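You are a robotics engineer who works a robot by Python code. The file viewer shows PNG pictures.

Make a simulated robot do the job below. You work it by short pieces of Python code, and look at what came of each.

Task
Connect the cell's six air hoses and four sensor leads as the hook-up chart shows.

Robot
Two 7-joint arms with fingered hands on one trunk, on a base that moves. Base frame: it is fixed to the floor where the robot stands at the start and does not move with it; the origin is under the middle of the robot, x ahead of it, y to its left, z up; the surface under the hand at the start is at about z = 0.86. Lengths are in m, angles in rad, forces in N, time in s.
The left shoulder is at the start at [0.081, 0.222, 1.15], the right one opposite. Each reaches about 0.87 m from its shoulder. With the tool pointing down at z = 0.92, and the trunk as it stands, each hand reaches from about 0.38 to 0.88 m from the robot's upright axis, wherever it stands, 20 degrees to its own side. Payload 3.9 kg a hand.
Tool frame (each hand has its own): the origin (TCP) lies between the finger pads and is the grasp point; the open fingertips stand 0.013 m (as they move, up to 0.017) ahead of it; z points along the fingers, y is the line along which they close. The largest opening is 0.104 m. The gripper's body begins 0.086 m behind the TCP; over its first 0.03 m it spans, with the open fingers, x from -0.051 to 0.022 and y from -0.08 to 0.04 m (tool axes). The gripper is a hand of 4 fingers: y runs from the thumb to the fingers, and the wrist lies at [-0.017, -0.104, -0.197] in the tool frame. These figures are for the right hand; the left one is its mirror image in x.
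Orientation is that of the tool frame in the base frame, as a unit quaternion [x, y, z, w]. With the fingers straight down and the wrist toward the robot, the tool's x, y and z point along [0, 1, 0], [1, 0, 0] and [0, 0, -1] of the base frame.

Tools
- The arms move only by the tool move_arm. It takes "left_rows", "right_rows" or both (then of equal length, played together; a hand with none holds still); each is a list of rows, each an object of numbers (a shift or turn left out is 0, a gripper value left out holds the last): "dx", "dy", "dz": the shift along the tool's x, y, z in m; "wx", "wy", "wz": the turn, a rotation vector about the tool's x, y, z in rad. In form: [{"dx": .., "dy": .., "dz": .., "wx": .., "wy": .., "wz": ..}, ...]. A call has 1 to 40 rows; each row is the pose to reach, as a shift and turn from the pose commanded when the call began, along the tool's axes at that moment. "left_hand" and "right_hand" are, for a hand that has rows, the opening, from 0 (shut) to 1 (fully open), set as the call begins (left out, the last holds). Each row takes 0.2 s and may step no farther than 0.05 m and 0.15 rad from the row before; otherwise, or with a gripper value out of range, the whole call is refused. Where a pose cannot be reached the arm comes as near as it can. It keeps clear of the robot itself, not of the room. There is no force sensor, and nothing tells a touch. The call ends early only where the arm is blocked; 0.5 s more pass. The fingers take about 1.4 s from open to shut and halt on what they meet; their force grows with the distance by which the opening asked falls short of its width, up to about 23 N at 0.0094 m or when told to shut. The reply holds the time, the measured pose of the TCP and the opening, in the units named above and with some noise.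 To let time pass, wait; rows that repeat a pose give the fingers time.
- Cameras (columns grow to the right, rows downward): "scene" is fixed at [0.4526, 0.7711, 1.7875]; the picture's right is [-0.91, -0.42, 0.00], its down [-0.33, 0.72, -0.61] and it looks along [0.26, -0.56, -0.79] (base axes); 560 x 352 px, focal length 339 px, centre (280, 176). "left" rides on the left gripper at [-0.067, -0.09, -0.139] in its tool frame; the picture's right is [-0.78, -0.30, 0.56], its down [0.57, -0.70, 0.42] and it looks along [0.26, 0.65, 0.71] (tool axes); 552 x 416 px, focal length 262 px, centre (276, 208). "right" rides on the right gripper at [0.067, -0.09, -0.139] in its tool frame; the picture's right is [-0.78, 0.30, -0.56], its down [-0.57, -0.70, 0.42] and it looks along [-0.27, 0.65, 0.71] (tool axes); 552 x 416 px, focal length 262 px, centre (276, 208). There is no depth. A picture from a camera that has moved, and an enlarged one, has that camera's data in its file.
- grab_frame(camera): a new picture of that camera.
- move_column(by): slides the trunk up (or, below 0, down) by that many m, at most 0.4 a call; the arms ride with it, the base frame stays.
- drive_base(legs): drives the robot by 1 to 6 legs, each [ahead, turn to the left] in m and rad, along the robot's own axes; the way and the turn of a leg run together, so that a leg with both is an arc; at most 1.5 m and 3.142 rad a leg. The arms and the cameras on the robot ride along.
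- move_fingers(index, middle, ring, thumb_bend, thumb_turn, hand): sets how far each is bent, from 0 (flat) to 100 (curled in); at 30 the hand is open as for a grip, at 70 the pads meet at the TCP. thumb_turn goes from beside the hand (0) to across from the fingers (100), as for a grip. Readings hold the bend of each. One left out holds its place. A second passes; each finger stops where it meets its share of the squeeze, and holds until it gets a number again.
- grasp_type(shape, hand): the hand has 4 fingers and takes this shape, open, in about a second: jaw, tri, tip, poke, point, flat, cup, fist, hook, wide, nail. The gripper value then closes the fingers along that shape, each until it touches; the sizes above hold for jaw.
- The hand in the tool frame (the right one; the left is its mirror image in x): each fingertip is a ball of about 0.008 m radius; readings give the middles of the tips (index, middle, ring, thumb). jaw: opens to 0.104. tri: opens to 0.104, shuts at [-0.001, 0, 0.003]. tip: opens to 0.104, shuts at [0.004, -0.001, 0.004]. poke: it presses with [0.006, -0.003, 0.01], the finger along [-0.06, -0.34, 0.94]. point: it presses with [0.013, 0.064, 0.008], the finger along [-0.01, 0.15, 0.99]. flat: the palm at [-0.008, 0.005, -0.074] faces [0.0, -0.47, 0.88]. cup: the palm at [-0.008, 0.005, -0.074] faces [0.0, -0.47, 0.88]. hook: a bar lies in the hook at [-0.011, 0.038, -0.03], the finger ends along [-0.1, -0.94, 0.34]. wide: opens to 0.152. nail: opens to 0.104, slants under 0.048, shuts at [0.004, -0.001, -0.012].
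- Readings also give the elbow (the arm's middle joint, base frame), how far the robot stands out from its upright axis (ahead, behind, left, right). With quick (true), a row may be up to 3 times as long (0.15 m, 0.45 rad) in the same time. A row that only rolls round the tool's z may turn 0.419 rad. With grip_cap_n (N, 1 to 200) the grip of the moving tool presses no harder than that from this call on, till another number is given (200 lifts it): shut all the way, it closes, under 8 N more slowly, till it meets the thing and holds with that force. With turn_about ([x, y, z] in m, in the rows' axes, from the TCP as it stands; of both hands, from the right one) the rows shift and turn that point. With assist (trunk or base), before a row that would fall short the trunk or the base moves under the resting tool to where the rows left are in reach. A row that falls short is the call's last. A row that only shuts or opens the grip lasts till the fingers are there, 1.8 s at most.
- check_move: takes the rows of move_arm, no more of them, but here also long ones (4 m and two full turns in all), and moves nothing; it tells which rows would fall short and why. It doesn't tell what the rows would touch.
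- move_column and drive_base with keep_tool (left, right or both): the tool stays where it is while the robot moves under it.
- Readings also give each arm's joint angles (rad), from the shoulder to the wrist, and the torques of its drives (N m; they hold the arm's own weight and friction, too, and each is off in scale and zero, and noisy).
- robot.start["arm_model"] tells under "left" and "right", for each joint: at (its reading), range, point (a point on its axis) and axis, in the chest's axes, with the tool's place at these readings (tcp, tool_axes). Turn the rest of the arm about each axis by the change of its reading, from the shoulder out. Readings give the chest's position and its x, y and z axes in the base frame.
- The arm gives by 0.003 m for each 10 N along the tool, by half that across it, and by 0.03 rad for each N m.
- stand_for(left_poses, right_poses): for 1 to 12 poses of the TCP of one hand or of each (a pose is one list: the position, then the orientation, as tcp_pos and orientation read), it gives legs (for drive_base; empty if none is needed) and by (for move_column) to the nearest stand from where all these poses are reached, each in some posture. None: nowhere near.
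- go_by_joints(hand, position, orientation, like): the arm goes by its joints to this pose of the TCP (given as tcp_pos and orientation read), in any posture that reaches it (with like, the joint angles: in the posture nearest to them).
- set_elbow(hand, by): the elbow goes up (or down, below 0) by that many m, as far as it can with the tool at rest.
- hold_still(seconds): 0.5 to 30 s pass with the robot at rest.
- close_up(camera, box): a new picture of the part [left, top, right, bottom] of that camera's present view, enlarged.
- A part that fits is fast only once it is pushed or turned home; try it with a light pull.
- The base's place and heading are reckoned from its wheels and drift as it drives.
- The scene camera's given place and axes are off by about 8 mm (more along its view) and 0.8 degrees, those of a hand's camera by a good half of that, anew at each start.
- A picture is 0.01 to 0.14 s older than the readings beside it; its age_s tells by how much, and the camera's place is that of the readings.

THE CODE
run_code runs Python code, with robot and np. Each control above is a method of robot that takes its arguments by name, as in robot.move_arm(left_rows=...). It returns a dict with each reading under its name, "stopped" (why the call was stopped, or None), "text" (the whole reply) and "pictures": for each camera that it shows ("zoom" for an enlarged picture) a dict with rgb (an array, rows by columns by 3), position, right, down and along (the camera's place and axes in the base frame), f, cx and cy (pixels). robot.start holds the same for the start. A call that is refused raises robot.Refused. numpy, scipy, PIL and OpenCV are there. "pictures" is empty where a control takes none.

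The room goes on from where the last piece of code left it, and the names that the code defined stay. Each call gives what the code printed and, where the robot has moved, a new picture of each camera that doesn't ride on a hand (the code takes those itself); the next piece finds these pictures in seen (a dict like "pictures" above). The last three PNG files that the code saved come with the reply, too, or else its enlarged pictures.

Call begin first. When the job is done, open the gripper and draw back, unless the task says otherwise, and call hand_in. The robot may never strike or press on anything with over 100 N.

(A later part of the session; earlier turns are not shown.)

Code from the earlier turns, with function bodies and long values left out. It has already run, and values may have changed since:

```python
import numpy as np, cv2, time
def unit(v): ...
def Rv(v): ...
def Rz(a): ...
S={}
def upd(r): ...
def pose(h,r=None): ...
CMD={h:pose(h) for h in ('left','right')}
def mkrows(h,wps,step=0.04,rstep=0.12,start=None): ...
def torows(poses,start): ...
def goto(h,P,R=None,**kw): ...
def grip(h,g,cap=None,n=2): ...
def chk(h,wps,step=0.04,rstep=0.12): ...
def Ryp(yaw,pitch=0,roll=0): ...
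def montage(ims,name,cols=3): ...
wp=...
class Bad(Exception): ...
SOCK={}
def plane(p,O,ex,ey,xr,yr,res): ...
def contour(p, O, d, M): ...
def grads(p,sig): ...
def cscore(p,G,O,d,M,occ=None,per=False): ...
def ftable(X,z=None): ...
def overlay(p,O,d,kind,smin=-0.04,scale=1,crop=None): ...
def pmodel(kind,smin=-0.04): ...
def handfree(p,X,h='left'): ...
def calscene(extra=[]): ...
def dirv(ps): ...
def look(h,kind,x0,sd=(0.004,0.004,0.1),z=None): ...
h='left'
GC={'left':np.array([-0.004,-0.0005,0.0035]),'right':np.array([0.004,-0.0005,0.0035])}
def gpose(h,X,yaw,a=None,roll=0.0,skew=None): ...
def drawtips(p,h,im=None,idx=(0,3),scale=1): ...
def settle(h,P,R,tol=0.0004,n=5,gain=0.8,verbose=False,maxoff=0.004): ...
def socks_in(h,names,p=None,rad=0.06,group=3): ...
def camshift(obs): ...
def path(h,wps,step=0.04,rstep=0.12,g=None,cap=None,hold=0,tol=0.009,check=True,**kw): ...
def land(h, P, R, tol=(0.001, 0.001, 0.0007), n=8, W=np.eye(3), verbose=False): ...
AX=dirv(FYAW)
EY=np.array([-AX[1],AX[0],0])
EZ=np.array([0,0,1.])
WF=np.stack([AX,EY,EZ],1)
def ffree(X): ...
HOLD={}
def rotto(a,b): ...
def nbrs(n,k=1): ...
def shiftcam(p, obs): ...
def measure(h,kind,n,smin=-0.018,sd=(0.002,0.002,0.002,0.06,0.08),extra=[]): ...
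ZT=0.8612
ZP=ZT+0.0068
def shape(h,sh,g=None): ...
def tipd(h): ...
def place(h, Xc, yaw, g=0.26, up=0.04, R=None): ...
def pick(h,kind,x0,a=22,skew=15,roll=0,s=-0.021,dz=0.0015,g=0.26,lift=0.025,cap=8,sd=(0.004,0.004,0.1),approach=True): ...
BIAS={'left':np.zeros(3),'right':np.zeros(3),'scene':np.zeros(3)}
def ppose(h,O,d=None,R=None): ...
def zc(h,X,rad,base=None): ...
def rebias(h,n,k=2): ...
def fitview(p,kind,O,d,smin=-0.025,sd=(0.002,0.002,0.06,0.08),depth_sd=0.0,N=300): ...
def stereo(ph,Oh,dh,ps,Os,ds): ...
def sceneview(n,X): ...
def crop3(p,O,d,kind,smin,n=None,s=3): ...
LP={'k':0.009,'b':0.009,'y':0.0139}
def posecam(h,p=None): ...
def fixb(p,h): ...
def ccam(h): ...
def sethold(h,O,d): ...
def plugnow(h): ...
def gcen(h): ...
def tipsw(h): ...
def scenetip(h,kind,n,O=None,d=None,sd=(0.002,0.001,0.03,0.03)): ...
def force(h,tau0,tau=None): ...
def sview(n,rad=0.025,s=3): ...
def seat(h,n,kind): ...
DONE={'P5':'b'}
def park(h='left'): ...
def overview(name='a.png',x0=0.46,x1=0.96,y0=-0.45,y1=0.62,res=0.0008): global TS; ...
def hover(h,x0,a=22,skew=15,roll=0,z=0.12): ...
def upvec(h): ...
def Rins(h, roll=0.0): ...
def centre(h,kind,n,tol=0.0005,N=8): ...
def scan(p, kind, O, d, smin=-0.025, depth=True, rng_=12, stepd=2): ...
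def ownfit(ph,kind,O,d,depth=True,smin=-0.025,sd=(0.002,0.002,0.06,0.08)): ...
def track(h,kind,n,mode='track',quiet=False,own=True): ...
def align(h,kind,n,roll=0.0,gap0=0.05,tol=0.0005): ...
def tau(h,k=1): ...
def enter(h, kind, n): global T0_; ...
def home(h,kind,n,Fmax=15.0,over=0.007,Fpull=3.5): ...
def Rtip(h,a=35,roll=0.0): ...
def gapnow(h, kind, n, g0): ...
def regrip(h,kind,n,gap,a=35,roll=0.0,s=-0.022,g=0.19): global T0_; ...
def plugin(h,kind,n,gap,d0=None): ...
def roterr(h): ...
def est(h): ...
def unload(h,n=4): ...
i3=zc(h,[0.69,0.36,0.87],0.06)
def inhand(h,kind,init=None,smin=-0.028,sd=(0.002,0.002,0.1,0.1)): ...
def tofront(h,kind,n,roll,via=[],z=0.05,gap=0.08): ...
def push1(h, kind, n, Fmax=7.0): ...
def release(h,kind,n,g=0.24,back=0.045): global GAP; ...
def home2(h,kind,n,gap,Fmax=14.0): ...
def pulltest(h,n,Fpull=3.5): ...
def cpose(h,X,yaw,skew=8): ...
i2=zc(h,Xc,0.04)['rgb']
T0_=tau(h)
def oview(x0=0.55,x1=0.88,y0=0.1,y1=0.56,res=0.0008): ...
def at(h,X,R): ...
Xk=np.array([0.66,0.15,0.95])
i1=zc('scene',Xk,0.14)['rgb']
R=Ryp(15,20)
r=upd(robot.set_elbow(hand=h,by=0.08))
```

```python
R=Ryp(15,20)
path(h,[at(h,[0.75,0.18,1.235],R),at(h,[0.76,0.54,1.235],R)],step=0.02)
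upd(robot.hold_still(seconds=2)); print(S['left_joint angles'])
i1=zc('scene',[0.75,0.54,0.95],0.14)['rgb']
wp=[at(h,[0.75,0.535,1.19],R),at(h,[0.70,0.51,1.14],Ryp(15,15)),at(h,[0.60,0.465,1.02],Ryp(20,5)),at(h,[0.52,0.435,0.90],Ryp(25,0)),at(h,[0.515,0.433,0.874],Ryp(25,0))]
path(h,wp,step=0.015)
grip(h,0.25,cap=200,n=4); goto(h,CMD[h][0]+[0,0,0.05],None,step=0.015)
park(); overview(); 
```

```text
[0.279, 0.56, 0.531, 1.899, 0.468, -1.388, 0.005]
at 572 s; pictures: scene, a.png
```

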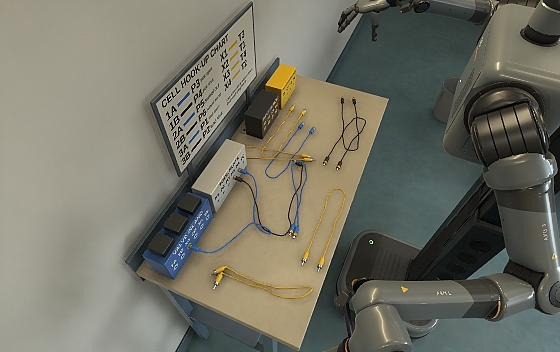

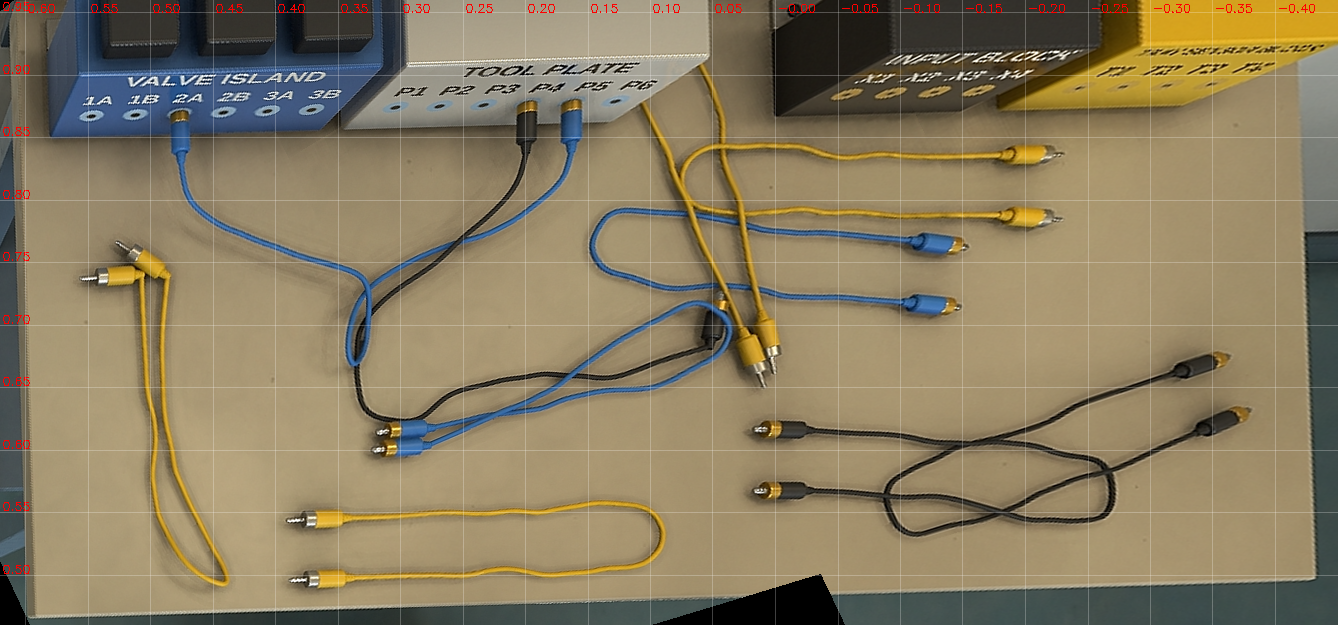

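```python
def cmask(im,kind):
    im=im.astype(np.float32); r,g,b=im[...,0],im[...,1],im[...,2]
    if kind=='b': return (b>r*1.25+5)&(b>40)
    if kind=='y': return (b<0.42*r)&(r>70)&(g>0.6*r)
    return (im.max(2)<62)&(np.abs(r-b)<10)
def findcable(h,kind,X,z=None):
    z=ZT+0.003 if z is None else z
    p=zc(h,[X[0],X[1],z],0.04); res=0.0002
    im=plane(p,[X[0],X[1],z],[0,-1,0],[1,0,0],(-0.03,0.03),(-0.03,0.03),res)
    m=cmask(im,kind); m=cv2.morphologyEx(m.astype(np.uint8),cv2.MORPH_OPEN,np.ones((7,7),np.uint8))>0
    ii,jj=np.nonzero(m); Q=np.c_[X[0]+0.03-ii*res,X[1]+0.03-jj*res]
    if len(Q)<50: raise Bad('no cable')
    c=Q[np.linalg.norm(Q-np.array(X[:2]),axis=1).argmin()]
    for i in range(3):
        N=Q[np.linalg.norm(Q-c,axis=1)<0.008]; c=N.mean(0)
    v=np.linalg.svd(N-c,full_matrices=False)[2][0]
    a=(int((X[1]+0.03-c[1])/res),int((X[0]+0.03-c[0])/res)); cv2.drawMarker(im,a,(255,0,0),cv2.MARKER_CROSS,14,1)
    return c,np.arctan2(v[1],v[0]),cv2.resize(im,(416,416))
def pinch(h,kind,X,yaw,g=0.17,z=None):
    X=np.array([X[0],X[1],ZP])
    goto(h,*cpose(h,X-0.035*dirv(yaw)+[0,0,0.05],yaw),g=g,cap=200)
    c,ps,im=findcable(h,kind,X,z); ps=yaw+((ps-yaw+np.pi/2)%np.pi-np.pi/2); print('cable',c,np.degrees(ps).round(1))
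    X=np.r_[c,ZP]
    goto(h,*cpose(h,X+[0,0,0.02],ps),step=0.02); goto(h,*cpose(h,X+[0,0,0.0005],ps),step=0.007)
    print('  tips',((tipsw(h)[[0,3],2]-ZP)*1000).round(1)); i1=zc(h,X,0.04)['rgb']
    grip(h,0.0,cap=5,n=4)
    goto(h,*cpose(h,X+[0,0,0.022],ps),step=0.006); print('  tipd',tipd(h))
    return [im,i1,zc(h,gcen(h),0.04)['rgb']]
path(h,[(np.array([0.62,0.42,1.03]),Ryp(30)),cpose(h,[0.68,0.16,0.96],np.radians(-60))])
ims=pinch(h,'b',[0.697,0.112],np.radians(-60),z=ZT+0.005)
montage(ims,'a.png',3)
```

```text
cable [0.6985 0.1129] -58.4
  tips [0.9 1.5]
  tipd 17.0
at 582 s; pictures: scene, a.png
```

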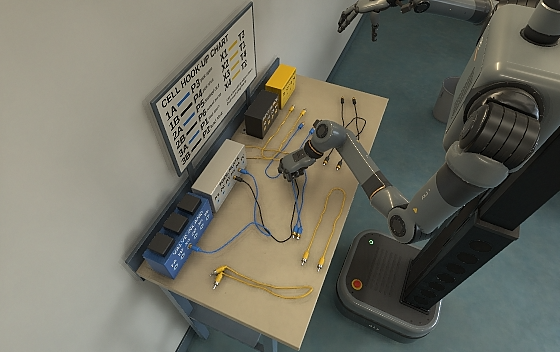

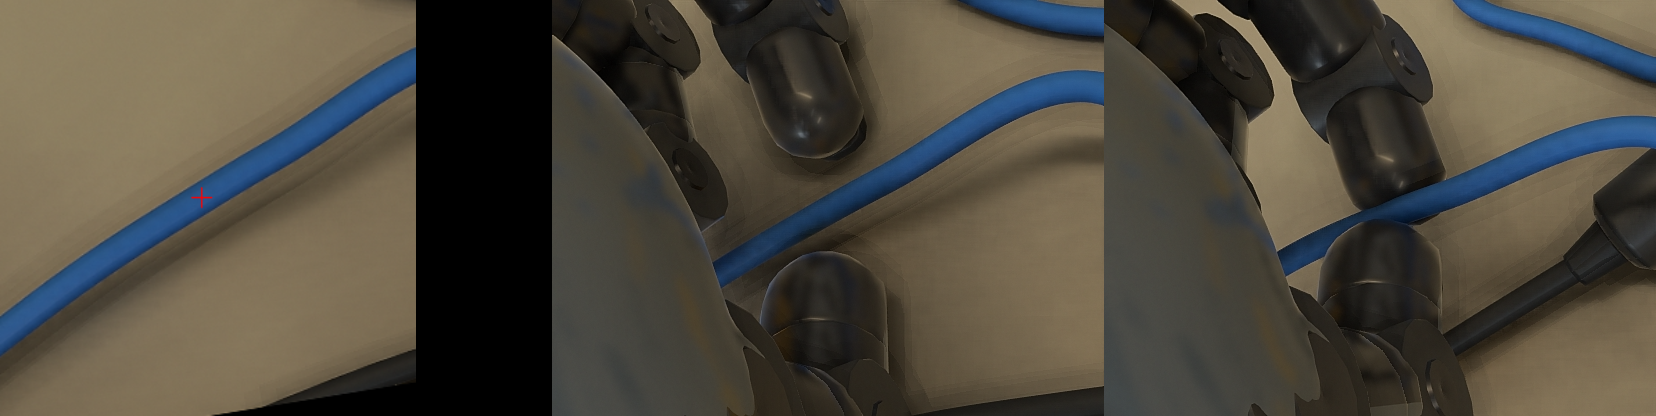

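```python
def column(by):
    z0=S['chest position'][2]; r=upd(robot.move_column(by=by)); dz=S['chest position'][2]-z0
    if r['stopped']: print(r['stopped'])
    for k in CMD:
        P=CMD[k][0]+[0,0,by]
        CMD[k]=(P,CMD[k][1]) if np.linalg.norm(pose(k)[0]-P)<0.003 else pose(k)
path(h,[at(h,[0.68,0.18,1.0],Ryp(30,5)),at(h,[0.67,0.28,1.18],Ryp(25,18))],step=0.015)
column(0.11); print(S['chest position'],S['trunk travel left (down, up)'])
goto(h,*at(h,[0.60,0.43,1.285],Ryp(25,18)),step=0.015)
upd(robot.hold_still(seconds=2)); print(tipd(h),S['left_joint angles'])
montage([zc('scene',[0.6,0.43,1.0],0.2)['rgb'],oview(y0=0.0,y1=0.5)],'a.png',2)
```

```text
[0.1966, 0.0005, 1.4685] [-0.922, 0.018]
Traceback (most recent call last):
  File "code85", line 10, in <module>
    goto(h,*at(h,[0.60,0.43,1.285],Ryp(25,18)),step=0.015)
    ~~~~^^^^^^^^^^^^^^^^^^^^^^^^^^^^^^^^^^^^^^^^^^^^^^^^^^
  File "code6", line 40, in goto
    def goto(h,P,R=None,**kw): return path(h,[(P,R)],**kw)
                                      ~~~~^^^^^^^^^^^^^^^^
  File "code33", line 13, in path
    if 'every row' not in c: raise Bad('unreach: '+c[:300])
                             ^^^^^^^^^^^^^^^^^^^^^^^^^^^^^^
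Bad: unreach: left hand would fall short: row 4, 5, 6, 7, 8, 9, 10, 11, 12 (row 4: the arm would meet the robot's body; short by 0.004 m and 0.0 rad; another posture of the arm reaches the last pose; with assist the robot looks for a place from which the rows are in reach)
left fingertips at the last pose, as now
at 589 s; pictures: scene
```

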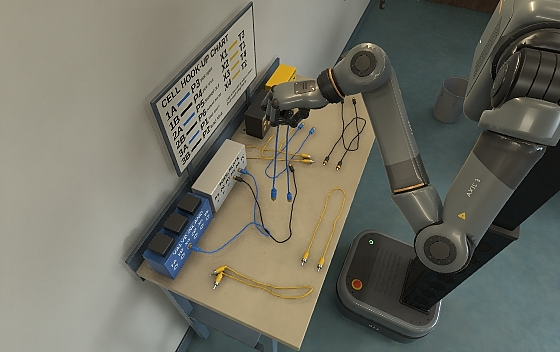

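```python
def trypaths(h,cands,step=0.015,rstep=0.1,**kw):
    for wp in cands:
        ps=mkrows(h,wp,0.045,0.14)
        if len(ps)>40: ps=ps[::2]+[ps[-1]]
        try: c=robot.check_move(**{h+'_rows':torows(ps[:40],CMD[h])})['text']
        except robot.Refused as e: c=str(e)
        if 'every row' in c:
            path(h,wp,step=step,rstep=rstep,check=False,**kw); return wp
    raise Bad('no path: '+c[:300])
wp=trypaths(h,[[at(h,[0.70,0.38,1.26],Ryp(y,p)),at(h,[0.60,0.43,1.24],Ryp(y,p))] for y in (25,0,-25,50) for p in (5,-5,15)])
upd(robot.hold_still(seconds=2)); print(tipd(h),S['left_joint angles'],wp[-1][1])
montage([zc('scene',[0.6,0.43,1.0],0.2)['rgb'],oview(y0=0.0,y1=0.5)],'a.png',2)
```

```text
18.5 [-0.387, 0.548, 0.328, 2.482, 0.354, -1.484, 0.534] [[-0.4226  0.9029  0.079 ]
 [ 0.9063  0.421   0.0368]
 [ 0.      0.0872 -0.9962]]
at 597 s; pictures: scene, a.png
```

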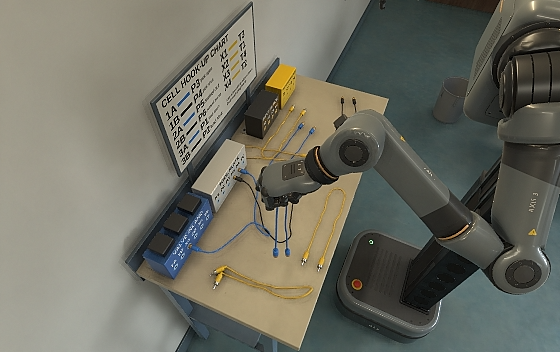

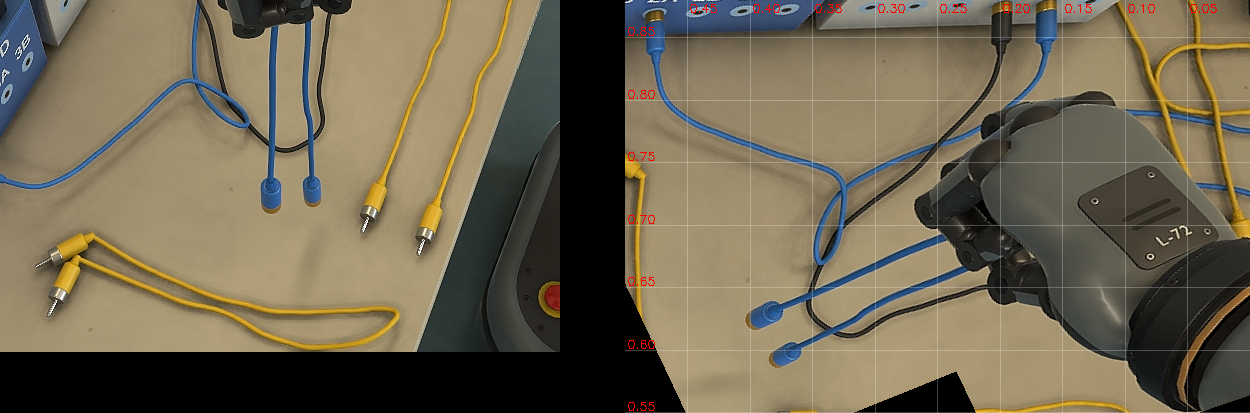

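```python
wp=trypaths(h,[[at(h,[0.68,0.3,1.23],Ryp(y,p)),at(h,[0.625,0.115,1.205],Ryp(y,p))] for y in (0,-25,-45,-65) for p in (0,-10,10)])
upd(robot.hold_still(seconds=2)); R=wp[-1][1]; print(S['left_joint angles'],R)
wp=trypaths(h,[[at(h,[0.62,0.125,1.16],R),at(h,[0.60,0.18,1.11],R),at(h,[0.585,0.30,1.0],Ryp(y,0)),at(h,[0.578,0.405,0.90],Ryp(y,0)),at(h,[0.578,0.41,0.875],Ryp(y,0))] for y in (0,-20,20)])
grip(h,0.25,cap=200,n=4); goto(h,CMD[h][0]+[0,0,0.05],None,step=0.015)
park(); column(-0.11+0.03); overview(); 
```

```text
[0.07, 0.52, -0.67, 2.454, -0.023, -1.707, 0.84] [[ 0.  1.  0.]
 [ 1.  0.  0.]
 [ 0.  0. -1.]]
at 621 s; pictures: scene, a.png
```

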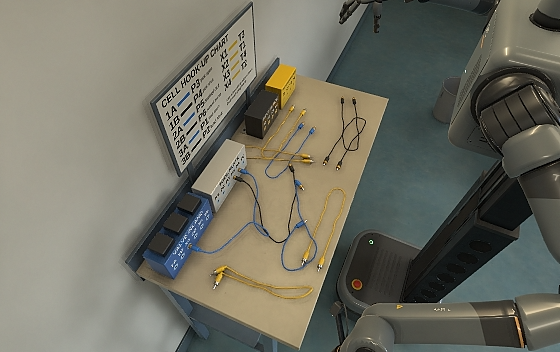

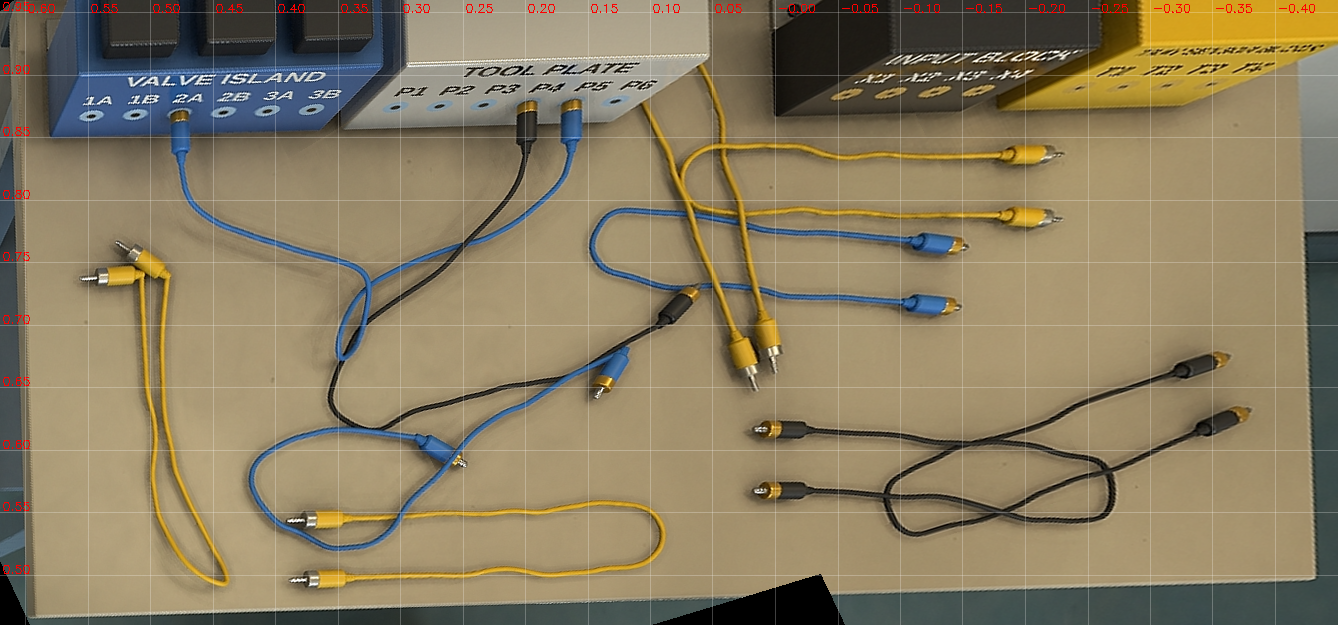

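```python
x0=np.array([0.715,0.08,np.radians(-45)])
path(h,[(np.array([0.6,0.4,1.03]),Ryp(20)),hover(h,x0)])
ims=pick(h,'k',x0,a=22,skew=18,s=-0.024,g=0.2,cap=12)
montage(ims+[ccam(h)['rgb']],'a.png',2)
```

```text
seen [0.7142 0.0788] -44.7 sc 0.59
  down [-0.1  1.   2.2] [2.7 2.2]
  closed 25.6 [2.8 1.8]
inhand sc 0.41 O_tool [-20.9 -11.2  -1.8] d_tool [-0.84 -0.46  0.28] yaw,pitch [-53.9   2.5] grip s -21.0 tips above axis 4.8 tipd 24.8
at 631 s; pictures: scene, a.png
```

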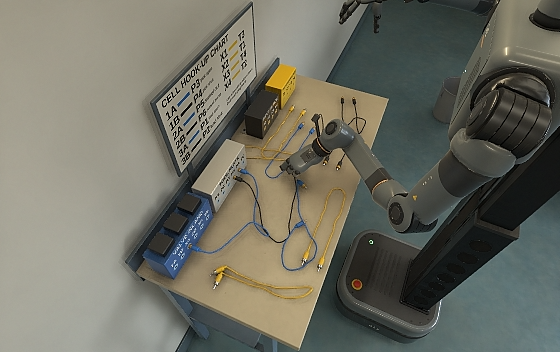

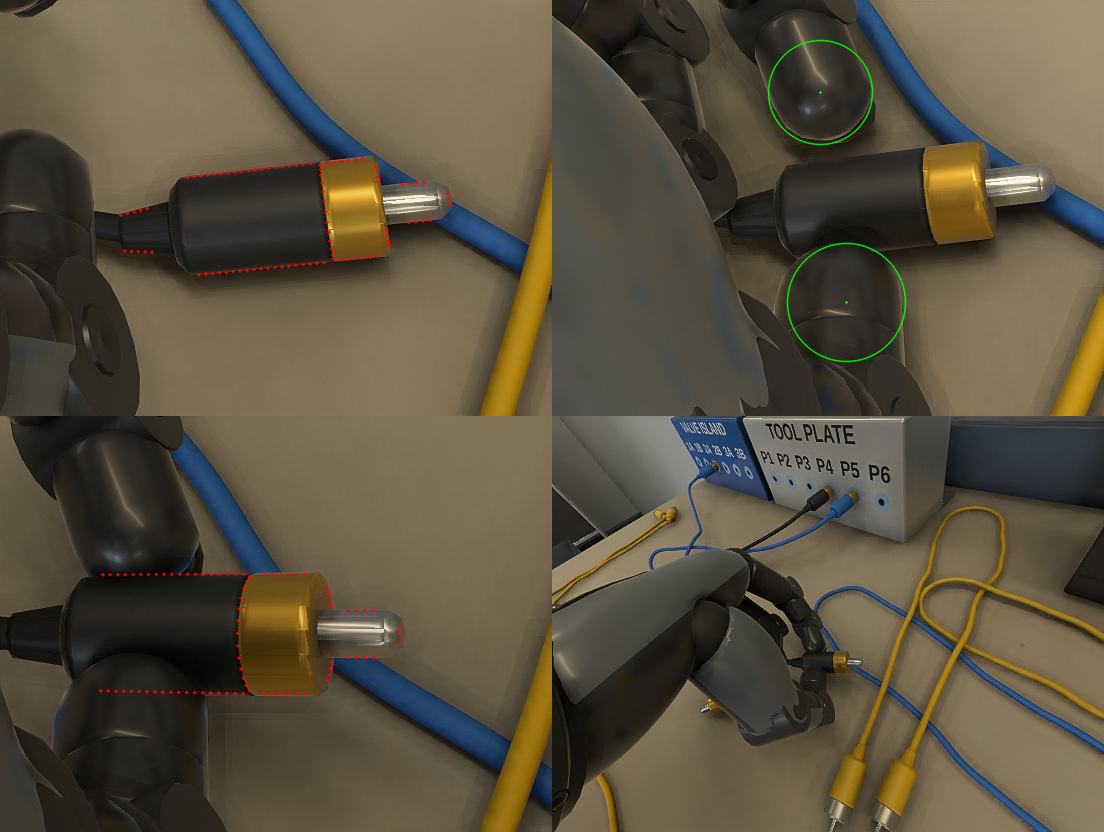

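```python
n='1B'; kind='k'
R=CMD[h][1]
tofront(h,kind,n,-25,via=[at(h,[0.76,0.14,0.95],R),at(h,[0.75,0.33,1.02],Rz(0.3)@R)])
inhand(h,kind)
ims=align(h,kind,n,roll=-25)
montage(ims+[oview(y0=0.05,y1=0.6,x0=0.5,res=0.001)],'a.png',2)
```

```text
inhand sc 0.48 O_tool [-24.6 -17.7 -10.4] d_tool [-0.69 -0.62 -0.38] yaw,pitch [-0.8 40.5] grip s -22.5 tips above axis 9.1 tipd 24.3
Traceback (most recent call last):
  File "code89", line 6, in <module>
    ims=align(h,kind,n,roll=-25)
  File "code59", line 28, in align
    path(h,[(P1+[0,0,0.012],R1),(P1,R1)],step=0.02)
    ~~~~^^^^^^^^^^^^^^^^^^^^^^^^^^^^^^^^^^^^^^^^^^^
  File "code33", line 13, in path
    if 'every row' not in c: raise Bad('unreach: '+c[:300])
                             ^^^^^^^^^^^^^^^^^^^^^^^^^^^^^^
Bad: unreach: left hand would fall short: row 4, 5, 6, 7, 8, 9 (row 4: the arm is stretched; short by 0.003 m and 0.087 rad; no clear posture reaches the last pose from here; it does with the base 0.2 m ahead and 0.0 to the left and the trunk moved by -0.15; with assist the robot looks for a place from which the
at 637 s; pictures: scene, 1466_zoom.png
```

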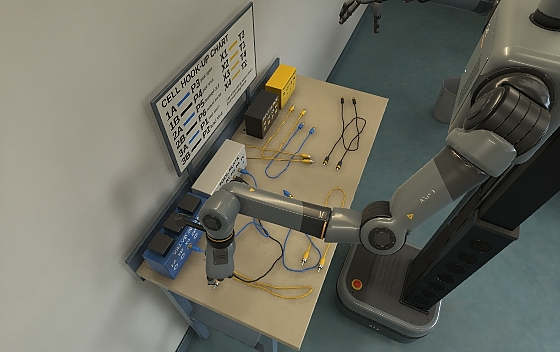

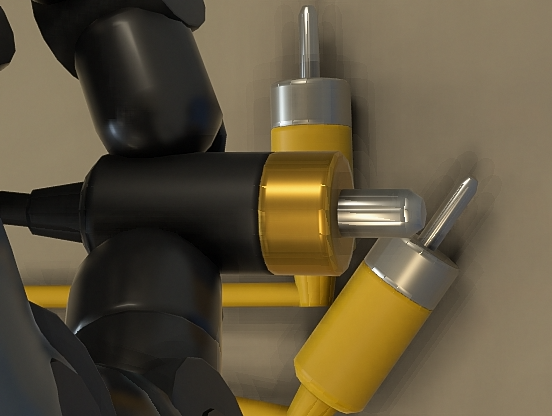

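```python
def ownfit(ph,kind,O,d,depth=True,smin=-0.025,sd=(0.002,0.002,0.06,0.08),rng_=14):
    Oh,dh,s1=fitview(ph,kind,O,d,depth_sd=0.0012 if depth else 0,smin=smin,sd=tuple(sd[:3])+(1e-6,))
    o=scan(ph,kind,Oh,dh,smin=smin,depth=depth,rng_=rng_); s,O2,d2=max(o,key=lambda t:t[0])
    o=scan(ph,kind,O2,d2,smin=smin,depth=depth,rng_=2,stepd=1); s,O2,d2=max(o,key=lambda t:t[0])
    return O2,d2,s
HOLD[h]=(np.array([-0.0209,-0.0112,-0.0018]),unit([-0.84,-0.46,0.28]))
im,sc=inhand(h,kind)
O,d=plugnow(h); ph=zc(h,O-0.006*d,0.03)
for s,O_,d_ in scan(ph,kind,O,d,rng_=40,stepd=5): print(round(s,3),np.degrees(np.arcsin(d_@WF))[1:].round(1))
montage([im],'a.png',1)
```

```text
inhand sc 0.45 O_tool [-21.3 -11.6  -2.1] d_tool [-0.85 -0.46  0.24] yaw,pitch [2.4 1.9] grip s -21.3 tips above axis 5.5 tipd 24.3
0.473 [-1.3 36.8]
0.455 [-1.3 33.3]
0.441 [-1.  29.5]
0.436 [-1.  25.4]
0.428 [-0.5 21.1]
0.44 [-0.1 16.6]
0.447 [ 0.2 11.8]
0.426 [0.7 6.9]
0.473 [1.1 1.9]
0.44 [ 1.2 -3. ]
0.404 [ 1.4 -8. ]
0.365 [  1.7 -12.7]
0.368 [  2.  -17.3]
0.343 [  1.9 -21.6]
0.327 [  2.1 -25.7]
0.305 [  1.1 -29.5]
0.3 [  3.4 -32.9]
at 638 s; pictures: a.png
```

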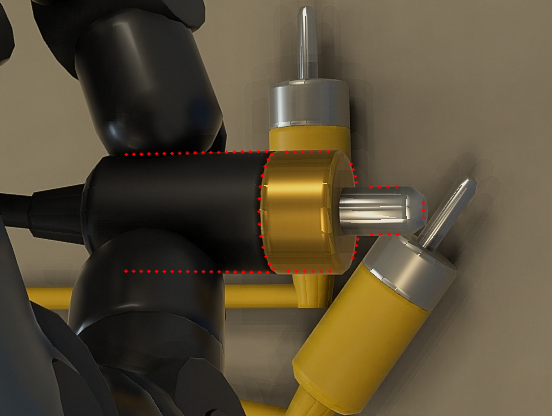

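```python
def column(by,keep=None):
    a=dict(by=by)
    if keep: a['keep_tool']=keep
    r=upd(robot.move_column(**a))
    if r['stopped']: print(r['stopped'])
    for k in CMD:
        P=CMD[k][0]+[0,0,0 if keep in (k,'both') else by]
        CMD[k]=(P,CMD[k][1]) if np.linalg.norm(pose(k)[0]-P)<0.003 else pose(k)
def stage1(h,kind,n,roll,tol=0.0005):
    ims=align(h,kind,n,roll=roll,tol=tol)
    for t in range(3):
        ok,im=enter(h,kind,n)
        if ok: break
        print('  missed; again'); goto(h,CMD[h][0]-0.014*AX,CMD[h][1],check=False,step=0.005)
        if t==2: montage(ims+[im],'a.png'); raise Bad('no entry')
        ims=align(h,kind,n,roll=roll,tol=tol)
    push1(h,kind,n); return ims[:1]+[im]+release(h,kind,n)[:1]
def stage2(h,kind,n,roll):
    if not (GAP[1]>0.35 and GAP[0]>-LP[kind]+0.002): raise Bad('not in: %s'%(GAP,))
    ims=[regrip(h,kind,n,GAP[0],roll=roll)]
    im,gap=home2(h,kind,n,GAP[0]); ims.append(im)
    if gap<-0.001: montage(ims,'a.png'); raise Bad('not home')
    pulltest(h,n); ims+=release(h,kind,n,g=0.19)[:1]
    if GAP[0]>-0.0005 and GAP[1]>0.35: DONE[n]=kind
    return ims
def connect(h,kind,n,roll=0,tol=0.0005):
    ims=stage1(h,kind,n,roll,tol); montage(ims,'a.png',3)
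    ims+=stage2(h,kind,n,roll*0.5); montage(ims,'a.png',3)
column(-0.07,keep='left'); print(S['chest position'])
connect(h,'k','1B',-25)
```

```text
[0.1968, -0.0008, 1.3212]
no sockets seen
   stereo dir [  0.9 -34. ] size-depth diff 4.9
tip [-53.1  -2.7  -6.4] dir [-1.5 -1.1] sc 0.45 0.20 ns 2 res [-1.5 -3.5  0.4] hold [-18.3  -9.1   2.9] tipd 25.7
Traceback (most recent call last):
  File "code91", line 31, in <module>
    connect(h,'k','1B',-25)
    ~~~~~~~^^^^^^^^^^^^^^^^
  File "code91", line 28, in connect
    ims=stage1(h,kind,n,roll,tol); montage(ims,'a.png',3)
  File "code91", line 11, in stage1
    ims=align(h,kind,n,roll=roll,tol=tol)
  File "code59", line 30, in align
    if min(sc)<0.33: montage(ims,'a.png'); raise Bad('poor fit %s'%(sc,))
                                           ^^^^^^^^^^^^^^^^^^^^^^^^^^^^^^
Bad: poor fit (np.float64(0.4494220940139614), np.float64(0.2001064053948828))
at 641 s; pictures: scene, a.png
```

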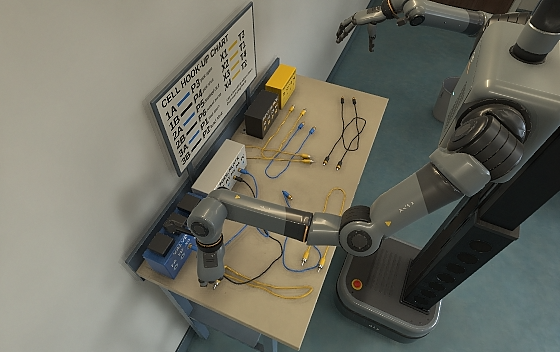

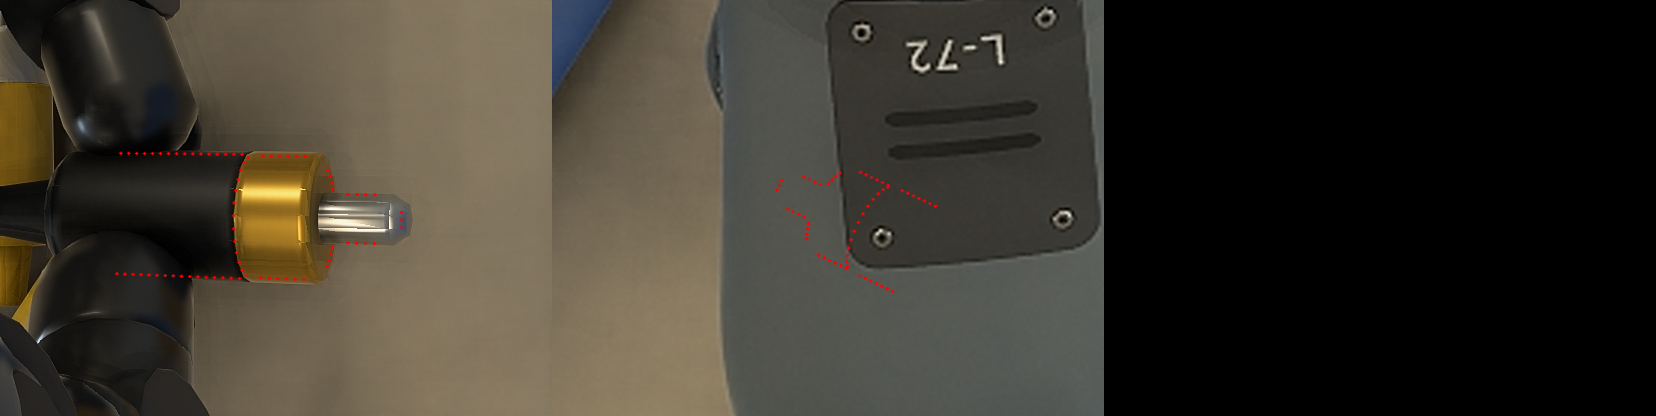

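```python
def dpitch(vp): return np.cos(np.radians(vp))*AX+np.sin(np.radians(vp))*EZ
def tipto(h,kind,n,x,vp,roll=None,off=np.zeros(3)):
    d=dpitch(vp); R=None if roll is None else Rv(-EY*np.radians(vp))@Rins(h,roll)
    P,R=ppose(h,SOCK[n]+x*AX-LP[kind]*d,d,R); return P+off,R
def centre(h,kind,n,vp,tol=0.0005,N=8):
    off=np.zeros(3)
    for i in range(N):
        goto(h,*tipto(h,kind,n,-0.003-0.001*(i%2),vp,off=off),step=0.01,check=False)
        e,ims,sc=track(h,kind,n,own=False,quiet=True); print('   centre',(e*1000).round(1),'%.2f'%sc[1])
        if sc[1]<0.28: montage(ims,'a.png'); raise Bad('poor scene fit')
        if np.hypot(e[1],e[2])<tol*(1+0.1*i): break
        off=off-0.4*(WF@np.r_[0,e[1:]])
    return ims[1:]
def align(h,kind,n,roll,vp,gap0=0.045,tol=0.0005):
    P1,R1=tipto(h,kind,n,-gap0,vp,roll)
    path(h,[(P1+[0,0,0.012],R1),(P1,R1)],step=0.02)
    rebias(h,n); old=HOLD[h],BIAS[h].copy(); e,ims,sc=track(h,kind,n,'stereo')
    if min(sc)<0.33: HOLD[h],BIAS[h]=old; montage(ims,'a.png'); raise Bad('poor fit %s'%(sc,))
    goto(h,*tipto(h,kind,n,-0.018,vp),step=0.012)
    e,ims2,sc=track(h,kind,n)
    return ims+centre(h,kind,n,vp,tol)
def enter(h,kind,n,vp):
    global T0_
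    T0_=tau(h); Lp=LP[kind]; O,d=plugnow(h); e=(O+Lp*d-SOCK[n])@AX; ok=False
    for st in [-e+0.0015,0.0015,0.0015]:
        goto(h,CMD[h][0]+st*AX,CMD[h][1],check=False)
        F=force(h,T0_); O,d=plugnow(h)
        ps,ns=sceneview(n,0.5*(O+SOCK[n])); Os,ds,s2=fitview(ps,kind,O,d,smin=-0.016,sd=(0.0015,0.001,0.01,0.01))
        tip=Os+Lp*d; r=unit(tip-ps['position']); t=np.linalg.lstsq(np.stack([AX,-r],1),tip-SOCK[n],rcond=None)[0]
        side=np.linalg.norm(SOCK[n]+t[0]*AX-tip-t[1]*r); im=crop3(ps,Os,ds,kind,-0.016,n)
        print('  in %.1f side %.1f sc %.2f'%(t[0]*1000,side*1000,s2),'hand',((O+Lp*d-SOCK[n])@WF*1000).round(1),'F',F.round(1))
        if t[0]>0.0019 and s2>0.25 and side<0.0015 and F[0]<4.5: ok=True; break
        if F[0]>5: break
    if ok and vp>1:
        # straighten about the pin's tip
        P,R=CMD[h]; T=P+R@(HOLD[h][0]+Lp*HOLD[h][1]); wps=[]
        for f in (0.33,0.66,1.0):
            Q=Rv(EY*np.radians(vp*f)); wps.append((T+Q@(P-T)+0.001*f*AX,Q@R))
        path(h,wps,rstep=0.05,check=False); T0_=T0_+(gtau(h)-G0[0])
    return ok,im
```

```text
at 641 s; pictures: none, as the robot has not moved
```

```python
DT=[np.zeros(7)]
_align=align
def align(h,kind,n,roll,vp,gap0=0.045,tol=0.0005):
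    P1,R1=tipto(h,kind,n,-gap0,vp,roll)
    path(h,[(P1+[0,0,0.012],R1),(P1,R1)],step=0.02)
    rebias(h,n); old=HOLD[h],BIAS[h].copy(); e,ims,sc=track(h,kind,n,'stereo')
    if min(sc)<0.33: HOLD[h],BIAS[h]=old; montage(ims,'a.png'); raise Bad('poor fit %s'%(sc,))
    if vp>1: goto(h,*tipto(h,kind,n,-0.022,0),step=0.012); t1=tau(h)
    goto(h,*tipto(h,kind,n,-0.016,vp),step=0.012)
    DT[0]=t1-tau(h) if vp>1 else np.zeros(7)
    e,ims2,sc=track(h,kind,n)
    return ims+centre(h,kind,n,vp,tol)
gtau=lambda h: DT[0]; G0=[0]
def stage1(h,kind,n,roll,tol=0.0005,view=30):
    vp=float(np.clip(view-np.degrees(np.arcsin(HOLD[h][1][2])),0,17)); print('vp %.0f'%vp)
    ims=align(h,kind,n,roll,vp,tol=tol)
    for t in range(3):
        ok,im=enter(h,kind,n,vp)
        if ok: break
        print('  missed; again'); goto(h,CMD[h][0]-0.014*AX,CMD[h][1],check=False,step=0.005)
        if t==2: montage(ims+[im],'a.png'); raise Bad('no entry')
        ims=align(h,kind,n,roll,vp,tol=tol)
    push1(h,kind,n); return ims[:1]+[im]+release(h,kind,n)[:1]
def connect(h,kind,n,roll=0,tol=0.0005,view=30):
    ims=stage1(h,kind,n,roll,tol,view); montage(ims,'a.png',3)
    ims+=stage2(h,kind,n,roll*0.5); montage(ims,'a.png',3)
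HOLD[h]=(np.array([-0.0213,-0.0116,-0.0021]),unit([-0.85,-0.46,0.24])); BIAS[h]=np.array([0.001,0.001,0])
ims=stage1(h,'k','1B',-22); montage(ims,'a.png',3)
```

```text
vp 16
bias [2.34 1.16 0.15] ['1A', '1B', '2B'] [0.08 0.04 0.1 ]
   stereo dir [0.1 9.2] size-depth diff -1.7
tip [-43.4  -0.4   0.6] dir [-0.8 13.9] sc 0.46 0.56 ns 2 res [0.2 0.3 0. ] hold [-21.1 -12.9  -2.9] tipd 25.7
tip [-15.6   0.5   0. ] dir [ 1.4 16.1] sc 0.42 0.54 ns 2 res [-0.2 -0.3  0. ] hold [-21.5 -12.7  -2.9] tipd 24.5
   centre [-3.1  1.4 -0.7] 0.55
   centre [-4.5 -0.9 -0.4] 0.54
   centre [-2.  -0.1  0.6] 0.55
   centre [-2.8 -0.3  0.2] 0.53
  in 0.7 side 0.8 sc 0.55 hand [0.3 0.4 0.4] F [ 1.5  0.  -1. ]
  in 1.0 side 0.8 sc 0.57 hand [2.  0.2 0.3] F [ 1.1 -0.8 -0.3]
  in 1.3 side 0.8 sc 0.58 hand [3.1 0.6 0.1] F [ 1.8 -1.5  0.1]
  missed; again
bias [ 1.81  0.98 -0.29] ['1A', '1B', '2B'] [0.06 0.04 0.12]
   stereo dir [ 0.4 10.6] size-depth diff 0.4
tip [-46.5  -0.5  -3.1] dir [-0.3 13.7] sc 0.44 0.55 ns 2 res [0.3 0.3 0. ] hold [-20.8 -12.2  -2.1] tipd 25.4
tip [-14.8   0.   -0.1] dir [ 1.  15.9] sc 0.43 0.55 ns 2 res [ 0.6 -0.   0.3] hold [-21.  -12.2  -2.1] tipd 25.6
   centre [-2.   0.5 -0.1] 0.54
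  in 0.2 side 1.5 sc 0.56 hand [ 1.   0.6 -0.2] F [-0.1 -0.5  0.3]
  in 1.1 side 1.1 sc 0.55 hand [ 2.   0.6 -0.1] F [ 1.8  0.1 -0.9]
  in 1.6 side 1.2 sc 0.55 hand [3.8 0.3 0.1] F [ 3.3  0.5 -0.9]
  missed; again
bias [1.82 1.27 0.38] ['1A', '1B', '2B'] [0.08 0.15 0.25]
   stereo dir [-1.  16.1] size-depth diff 0.3
tip [-45.6   0.1   0.4] dir [-0.9 15.7] sc 0.46 0.58 ns 2 res [0. 0. 0.] hold [-21.  -13.1  -2.8] tipd 25.2
tip [-16.1  -0.7   1.3] dir [-0.4 19.6] sc 0.41 0.54 ns 2 res [-0.3 -0.1 -0.1] hold [-21.4 -13.4  -3. ] tipd 25.4
   centre [-2.1  0.   1. ] 0.53
   centre [-3.7 -0.5 -0. ] 0.52
  in 1.0 side 0.6 sc 0.55 hand [0.7 0.  0.1] F [ 0.9 -0.6 -1.1]
  in 1.1 side 0.7 sc 0.55 hand [ 1.6  0.  -0. ] F [ 2.1 -0.7 -1.6]
  in 1.3 side 0.7 sc 0.55 hand [ 2.4  0.2 -0.1] F [ 3.4 -0.6 -3. ]
  missed; again
Traceback (most recent call last):
  File "code93", line 29, in <module>
    ims=stage1(h,'k','1B',-22); montage(ims,'a.png',3)
  File "code93", line 22, in stage1
    if t==2: montage(ims+[im],'a.png'); raise Bad('no entry')
                                        ^^^^^^^^^^^^^^^^^^^^^
Bad: no entry
at 664 s; pictures: scene, a.png
```

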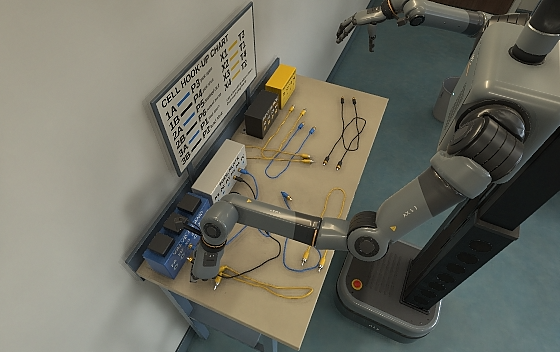

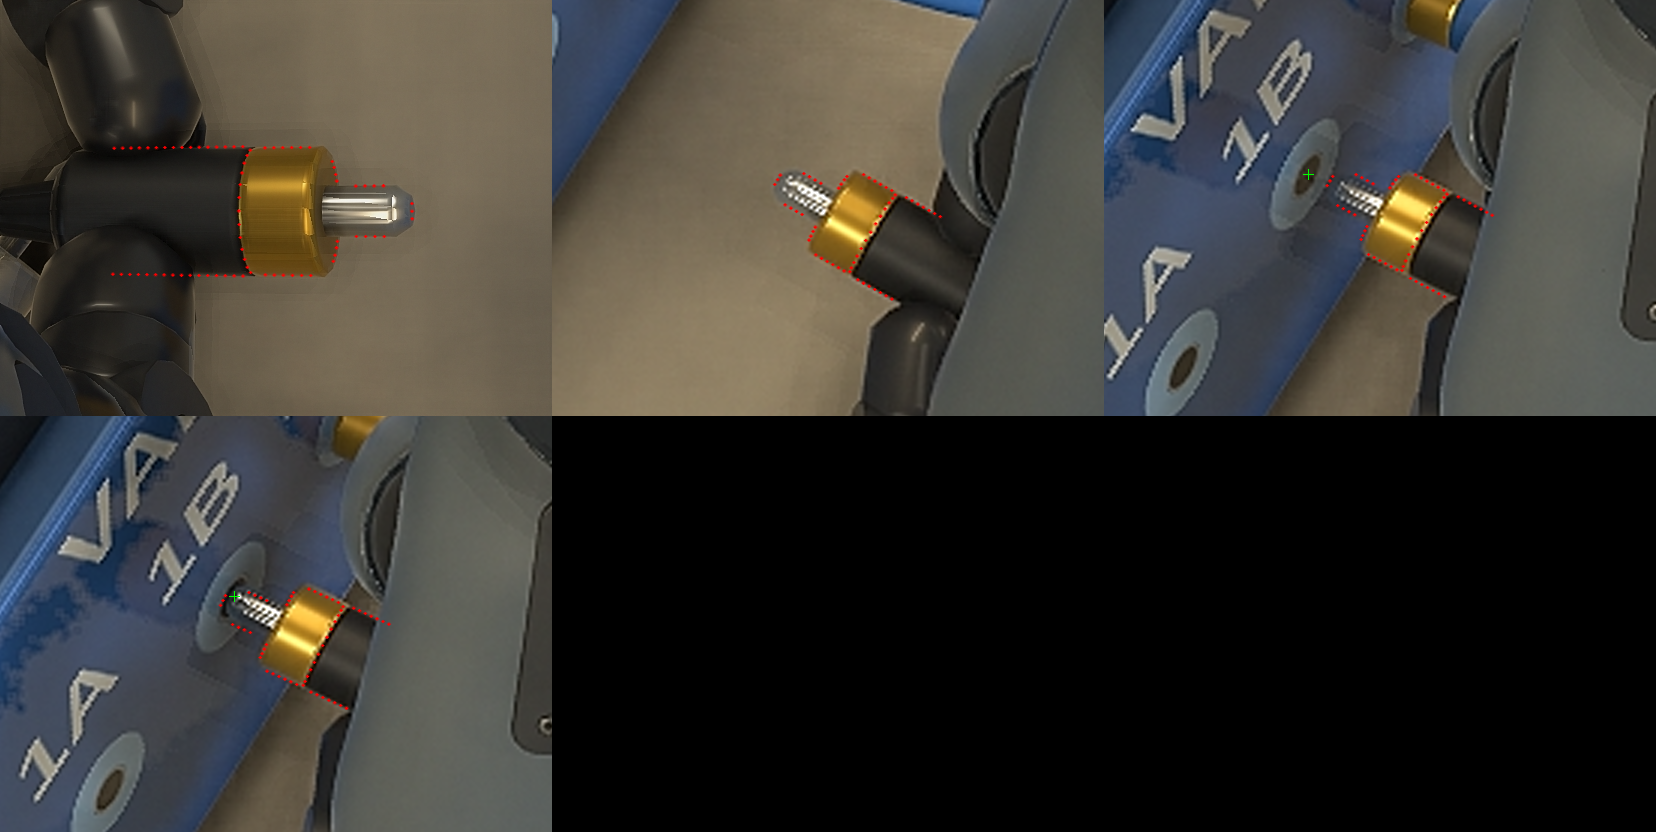

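```python
def enter(h,kind,n,vp):
    global T0_
    T0_=tau(h); Lp=LP[kind]; O,d=plugnow(h); e=(O+Lp*d-SOCK[n])@AX; ok=False
    def see():
        F=force(h,T0_); O,d=plugnow(h)
        ps,ns=sceneview(n,0.5*(O+SOCK[n])); Os,ds,s2=fitview(ps,kind,O,d,smin=-0.016,sd=(0.0015,0.001,0.01,0.01))
        tip=Os+Lp*d; r=unit(tip-ps['position']); t=np.linalg.lstsq(np.stack([AX,-r],1),tip-SOCK[n],rcond=None)[0]
        side=np.linalg.norm(SOCK[n]+t[0]*AX-tip-t[1]*r); im=crop3(ps,Os,ds,kind,-0.016,n)
        print('  in %.1f side %.1f sc %.2f'%(t[0]*1000,side*1000,s2),'hand',((O+Lp*d-SOCK[n])@WF*1000).round(1),'F',F.round(1))
        return t[0],side,s2,F,im
    for k,st in enumerate([-e+0.0015,0.0015,0.0015]):
        goto(h,CMD[h][0]+st*AX,CMD[h][1],check=False)
        dep,side,s2,F,im=see()
        if s2>0.25 and side<0.0013 and F[0]<4.5 and (dep>0.0022 or (vp>3 and k>0 and dep>0.0009)): ok=True; break
        if F[0]>5: break
    if ok and vp>1:
        P,R=CMD[h]; T=P+R@(HOLD[h][0]+Lp*HOLD[h][1]); wps=[]
        for f in (0.33,0.66,1.0):
            Q=Rv(EY*np.radians(vp*f)); wps.append((T+Q@(P-T)+0.001*f*AX,Q@R))
        path(h,wps,rstep=0.05,check=False); T0_=T0_+DT[0]
        dep,side,s2,F,im=see()
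    return ok,im
vp=9.0
ims=align(h,'k','1B',-22,vp); ok,im=enter(h,'k','1B',vp); ims.append(im)
if ok: push1(h,'k','1B'); ims+=[sview('1B'),zc(h,gcen(h),0.03)['rgb']]
montage(ims,'a.png',3)
```

```text
bias [ 1.12  0.81 -0.15] ['1A', '1B', '2B'] [0.07 0.02 0.08]
   stereo dir [ 3.4 -0.7] size-depth diff -3.2
tip [-45.7   1.   -0.1] dir [1.8 8.2] sc 0.45 0.34 ns 2 res [ 0.3  0.5 -0. ] hold [-21.6 -13.3  -3.8] tipd 25.3
tip [-15.1   0.7  -0.3] dir [1.2 8.2] sc 0.40 0.22 ns 2 res [ 0.5 -0.2  0.3] hold [-21.8 -13.1  -3.6] tipd 25.3
   centre [-3.2  0.1 -0.5] 0.22
Traceback (most recent call last):
  File "code94", line 25, in <module>
    ims=align(h,'k','1B',-22,vp); ok,im=enter(h,'k','1B',vp); ims.append(im)
  File "code93", line 13, in align
    return ims+centre(h,kind,n,vp,tol)
               ~~~~~~^^^^^^^^^^^^^^^^^
  File "code92", line 11, in centre
    if sc[1]<0.28: montage(ims,'a.png'); raise Bad('poor scene fit')
                                         ^^^^^^^^^^^^^^^^^^^^^^^^^^^
Bad: poor scene fit
at 668 s; pictures: scene, a.png
```

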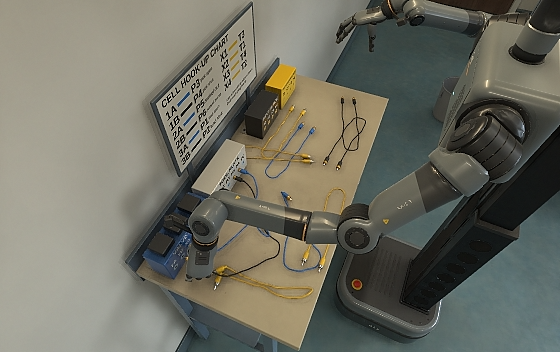

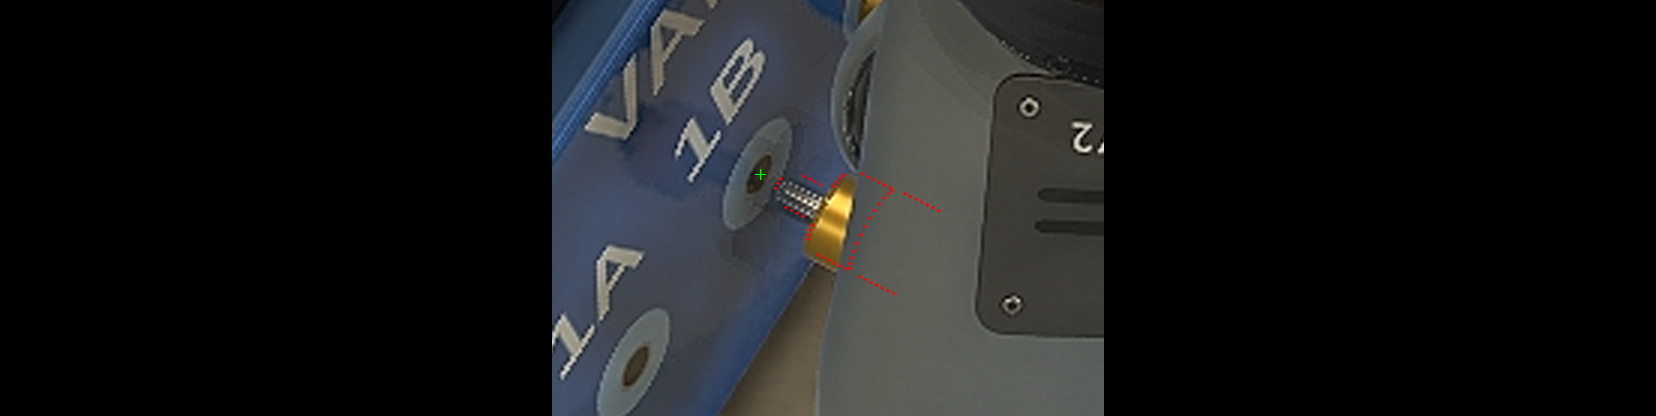

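```python
vp=14.0
goto(h,CMD[h][0]-0.015*AX,CMD[h][1])
ims=align(h,'k','1B',-22,vp); ok,im=enter(h,'k','1B',vp); ims.append(im)
if ok: push1(h,'k','1B'); ims+=[sview('1B'),zc(h,gcen(h),0.03)['rgb']]
montage(ims,'a.png',3)
```

```text
bias [ 1.4   0.99 -1.33] ['1A', '1B', '2B'] [0.02 0.03 0.05]
   stereo dir [ 0.3 12.6] size-depth diff -2.5
tip [-44.7   0.7  -3.7] dir [-0.4 15.7] sc 0.44 0.57 ns 2 res [0.3 0.3 0. ] hold [-21.4 -12.4  -2.2] tipd 25.3
tip [-14.9  -1.3   0.2] dir [-1.2 14.6] sc 0.43 0.43 ns 2 res [0.9 0.  0.4] hold [-20.9 -13.   -2.2] tipd 25.6
   centre [-1.4 -0.9  0.3] 0.40
   centre [-3.6 -1.  -0.5] 0.37
   centre [-3.1  1.7 -0.6] 0.39
   centre [-3.9  0.   0.4] 0.40
  in 1.9 side 0.5 sc 0.38 hand [ 1.6 -0.1  0.1] F [ 0.5 -0.   0.2]
  in 1.6 side 0.7 sc 0.38 hand [2.4 0.1 0.3] F [ 1.2 -0.7  1.3]
  in 7.3 side 6.3 sc 0.10 hand [ 4.1 -0.2 -0.1] F [ 2.1  1.  -0.6]
  push1 [(-4.9, 2.1), (-4.7, 4.3), (-3.2, 5.1), (-2.6, 6.2), (-1.6, 8.2)] [ 8.2 -0.  -0.8]
at 680 s; pictures: scene, a.png
```

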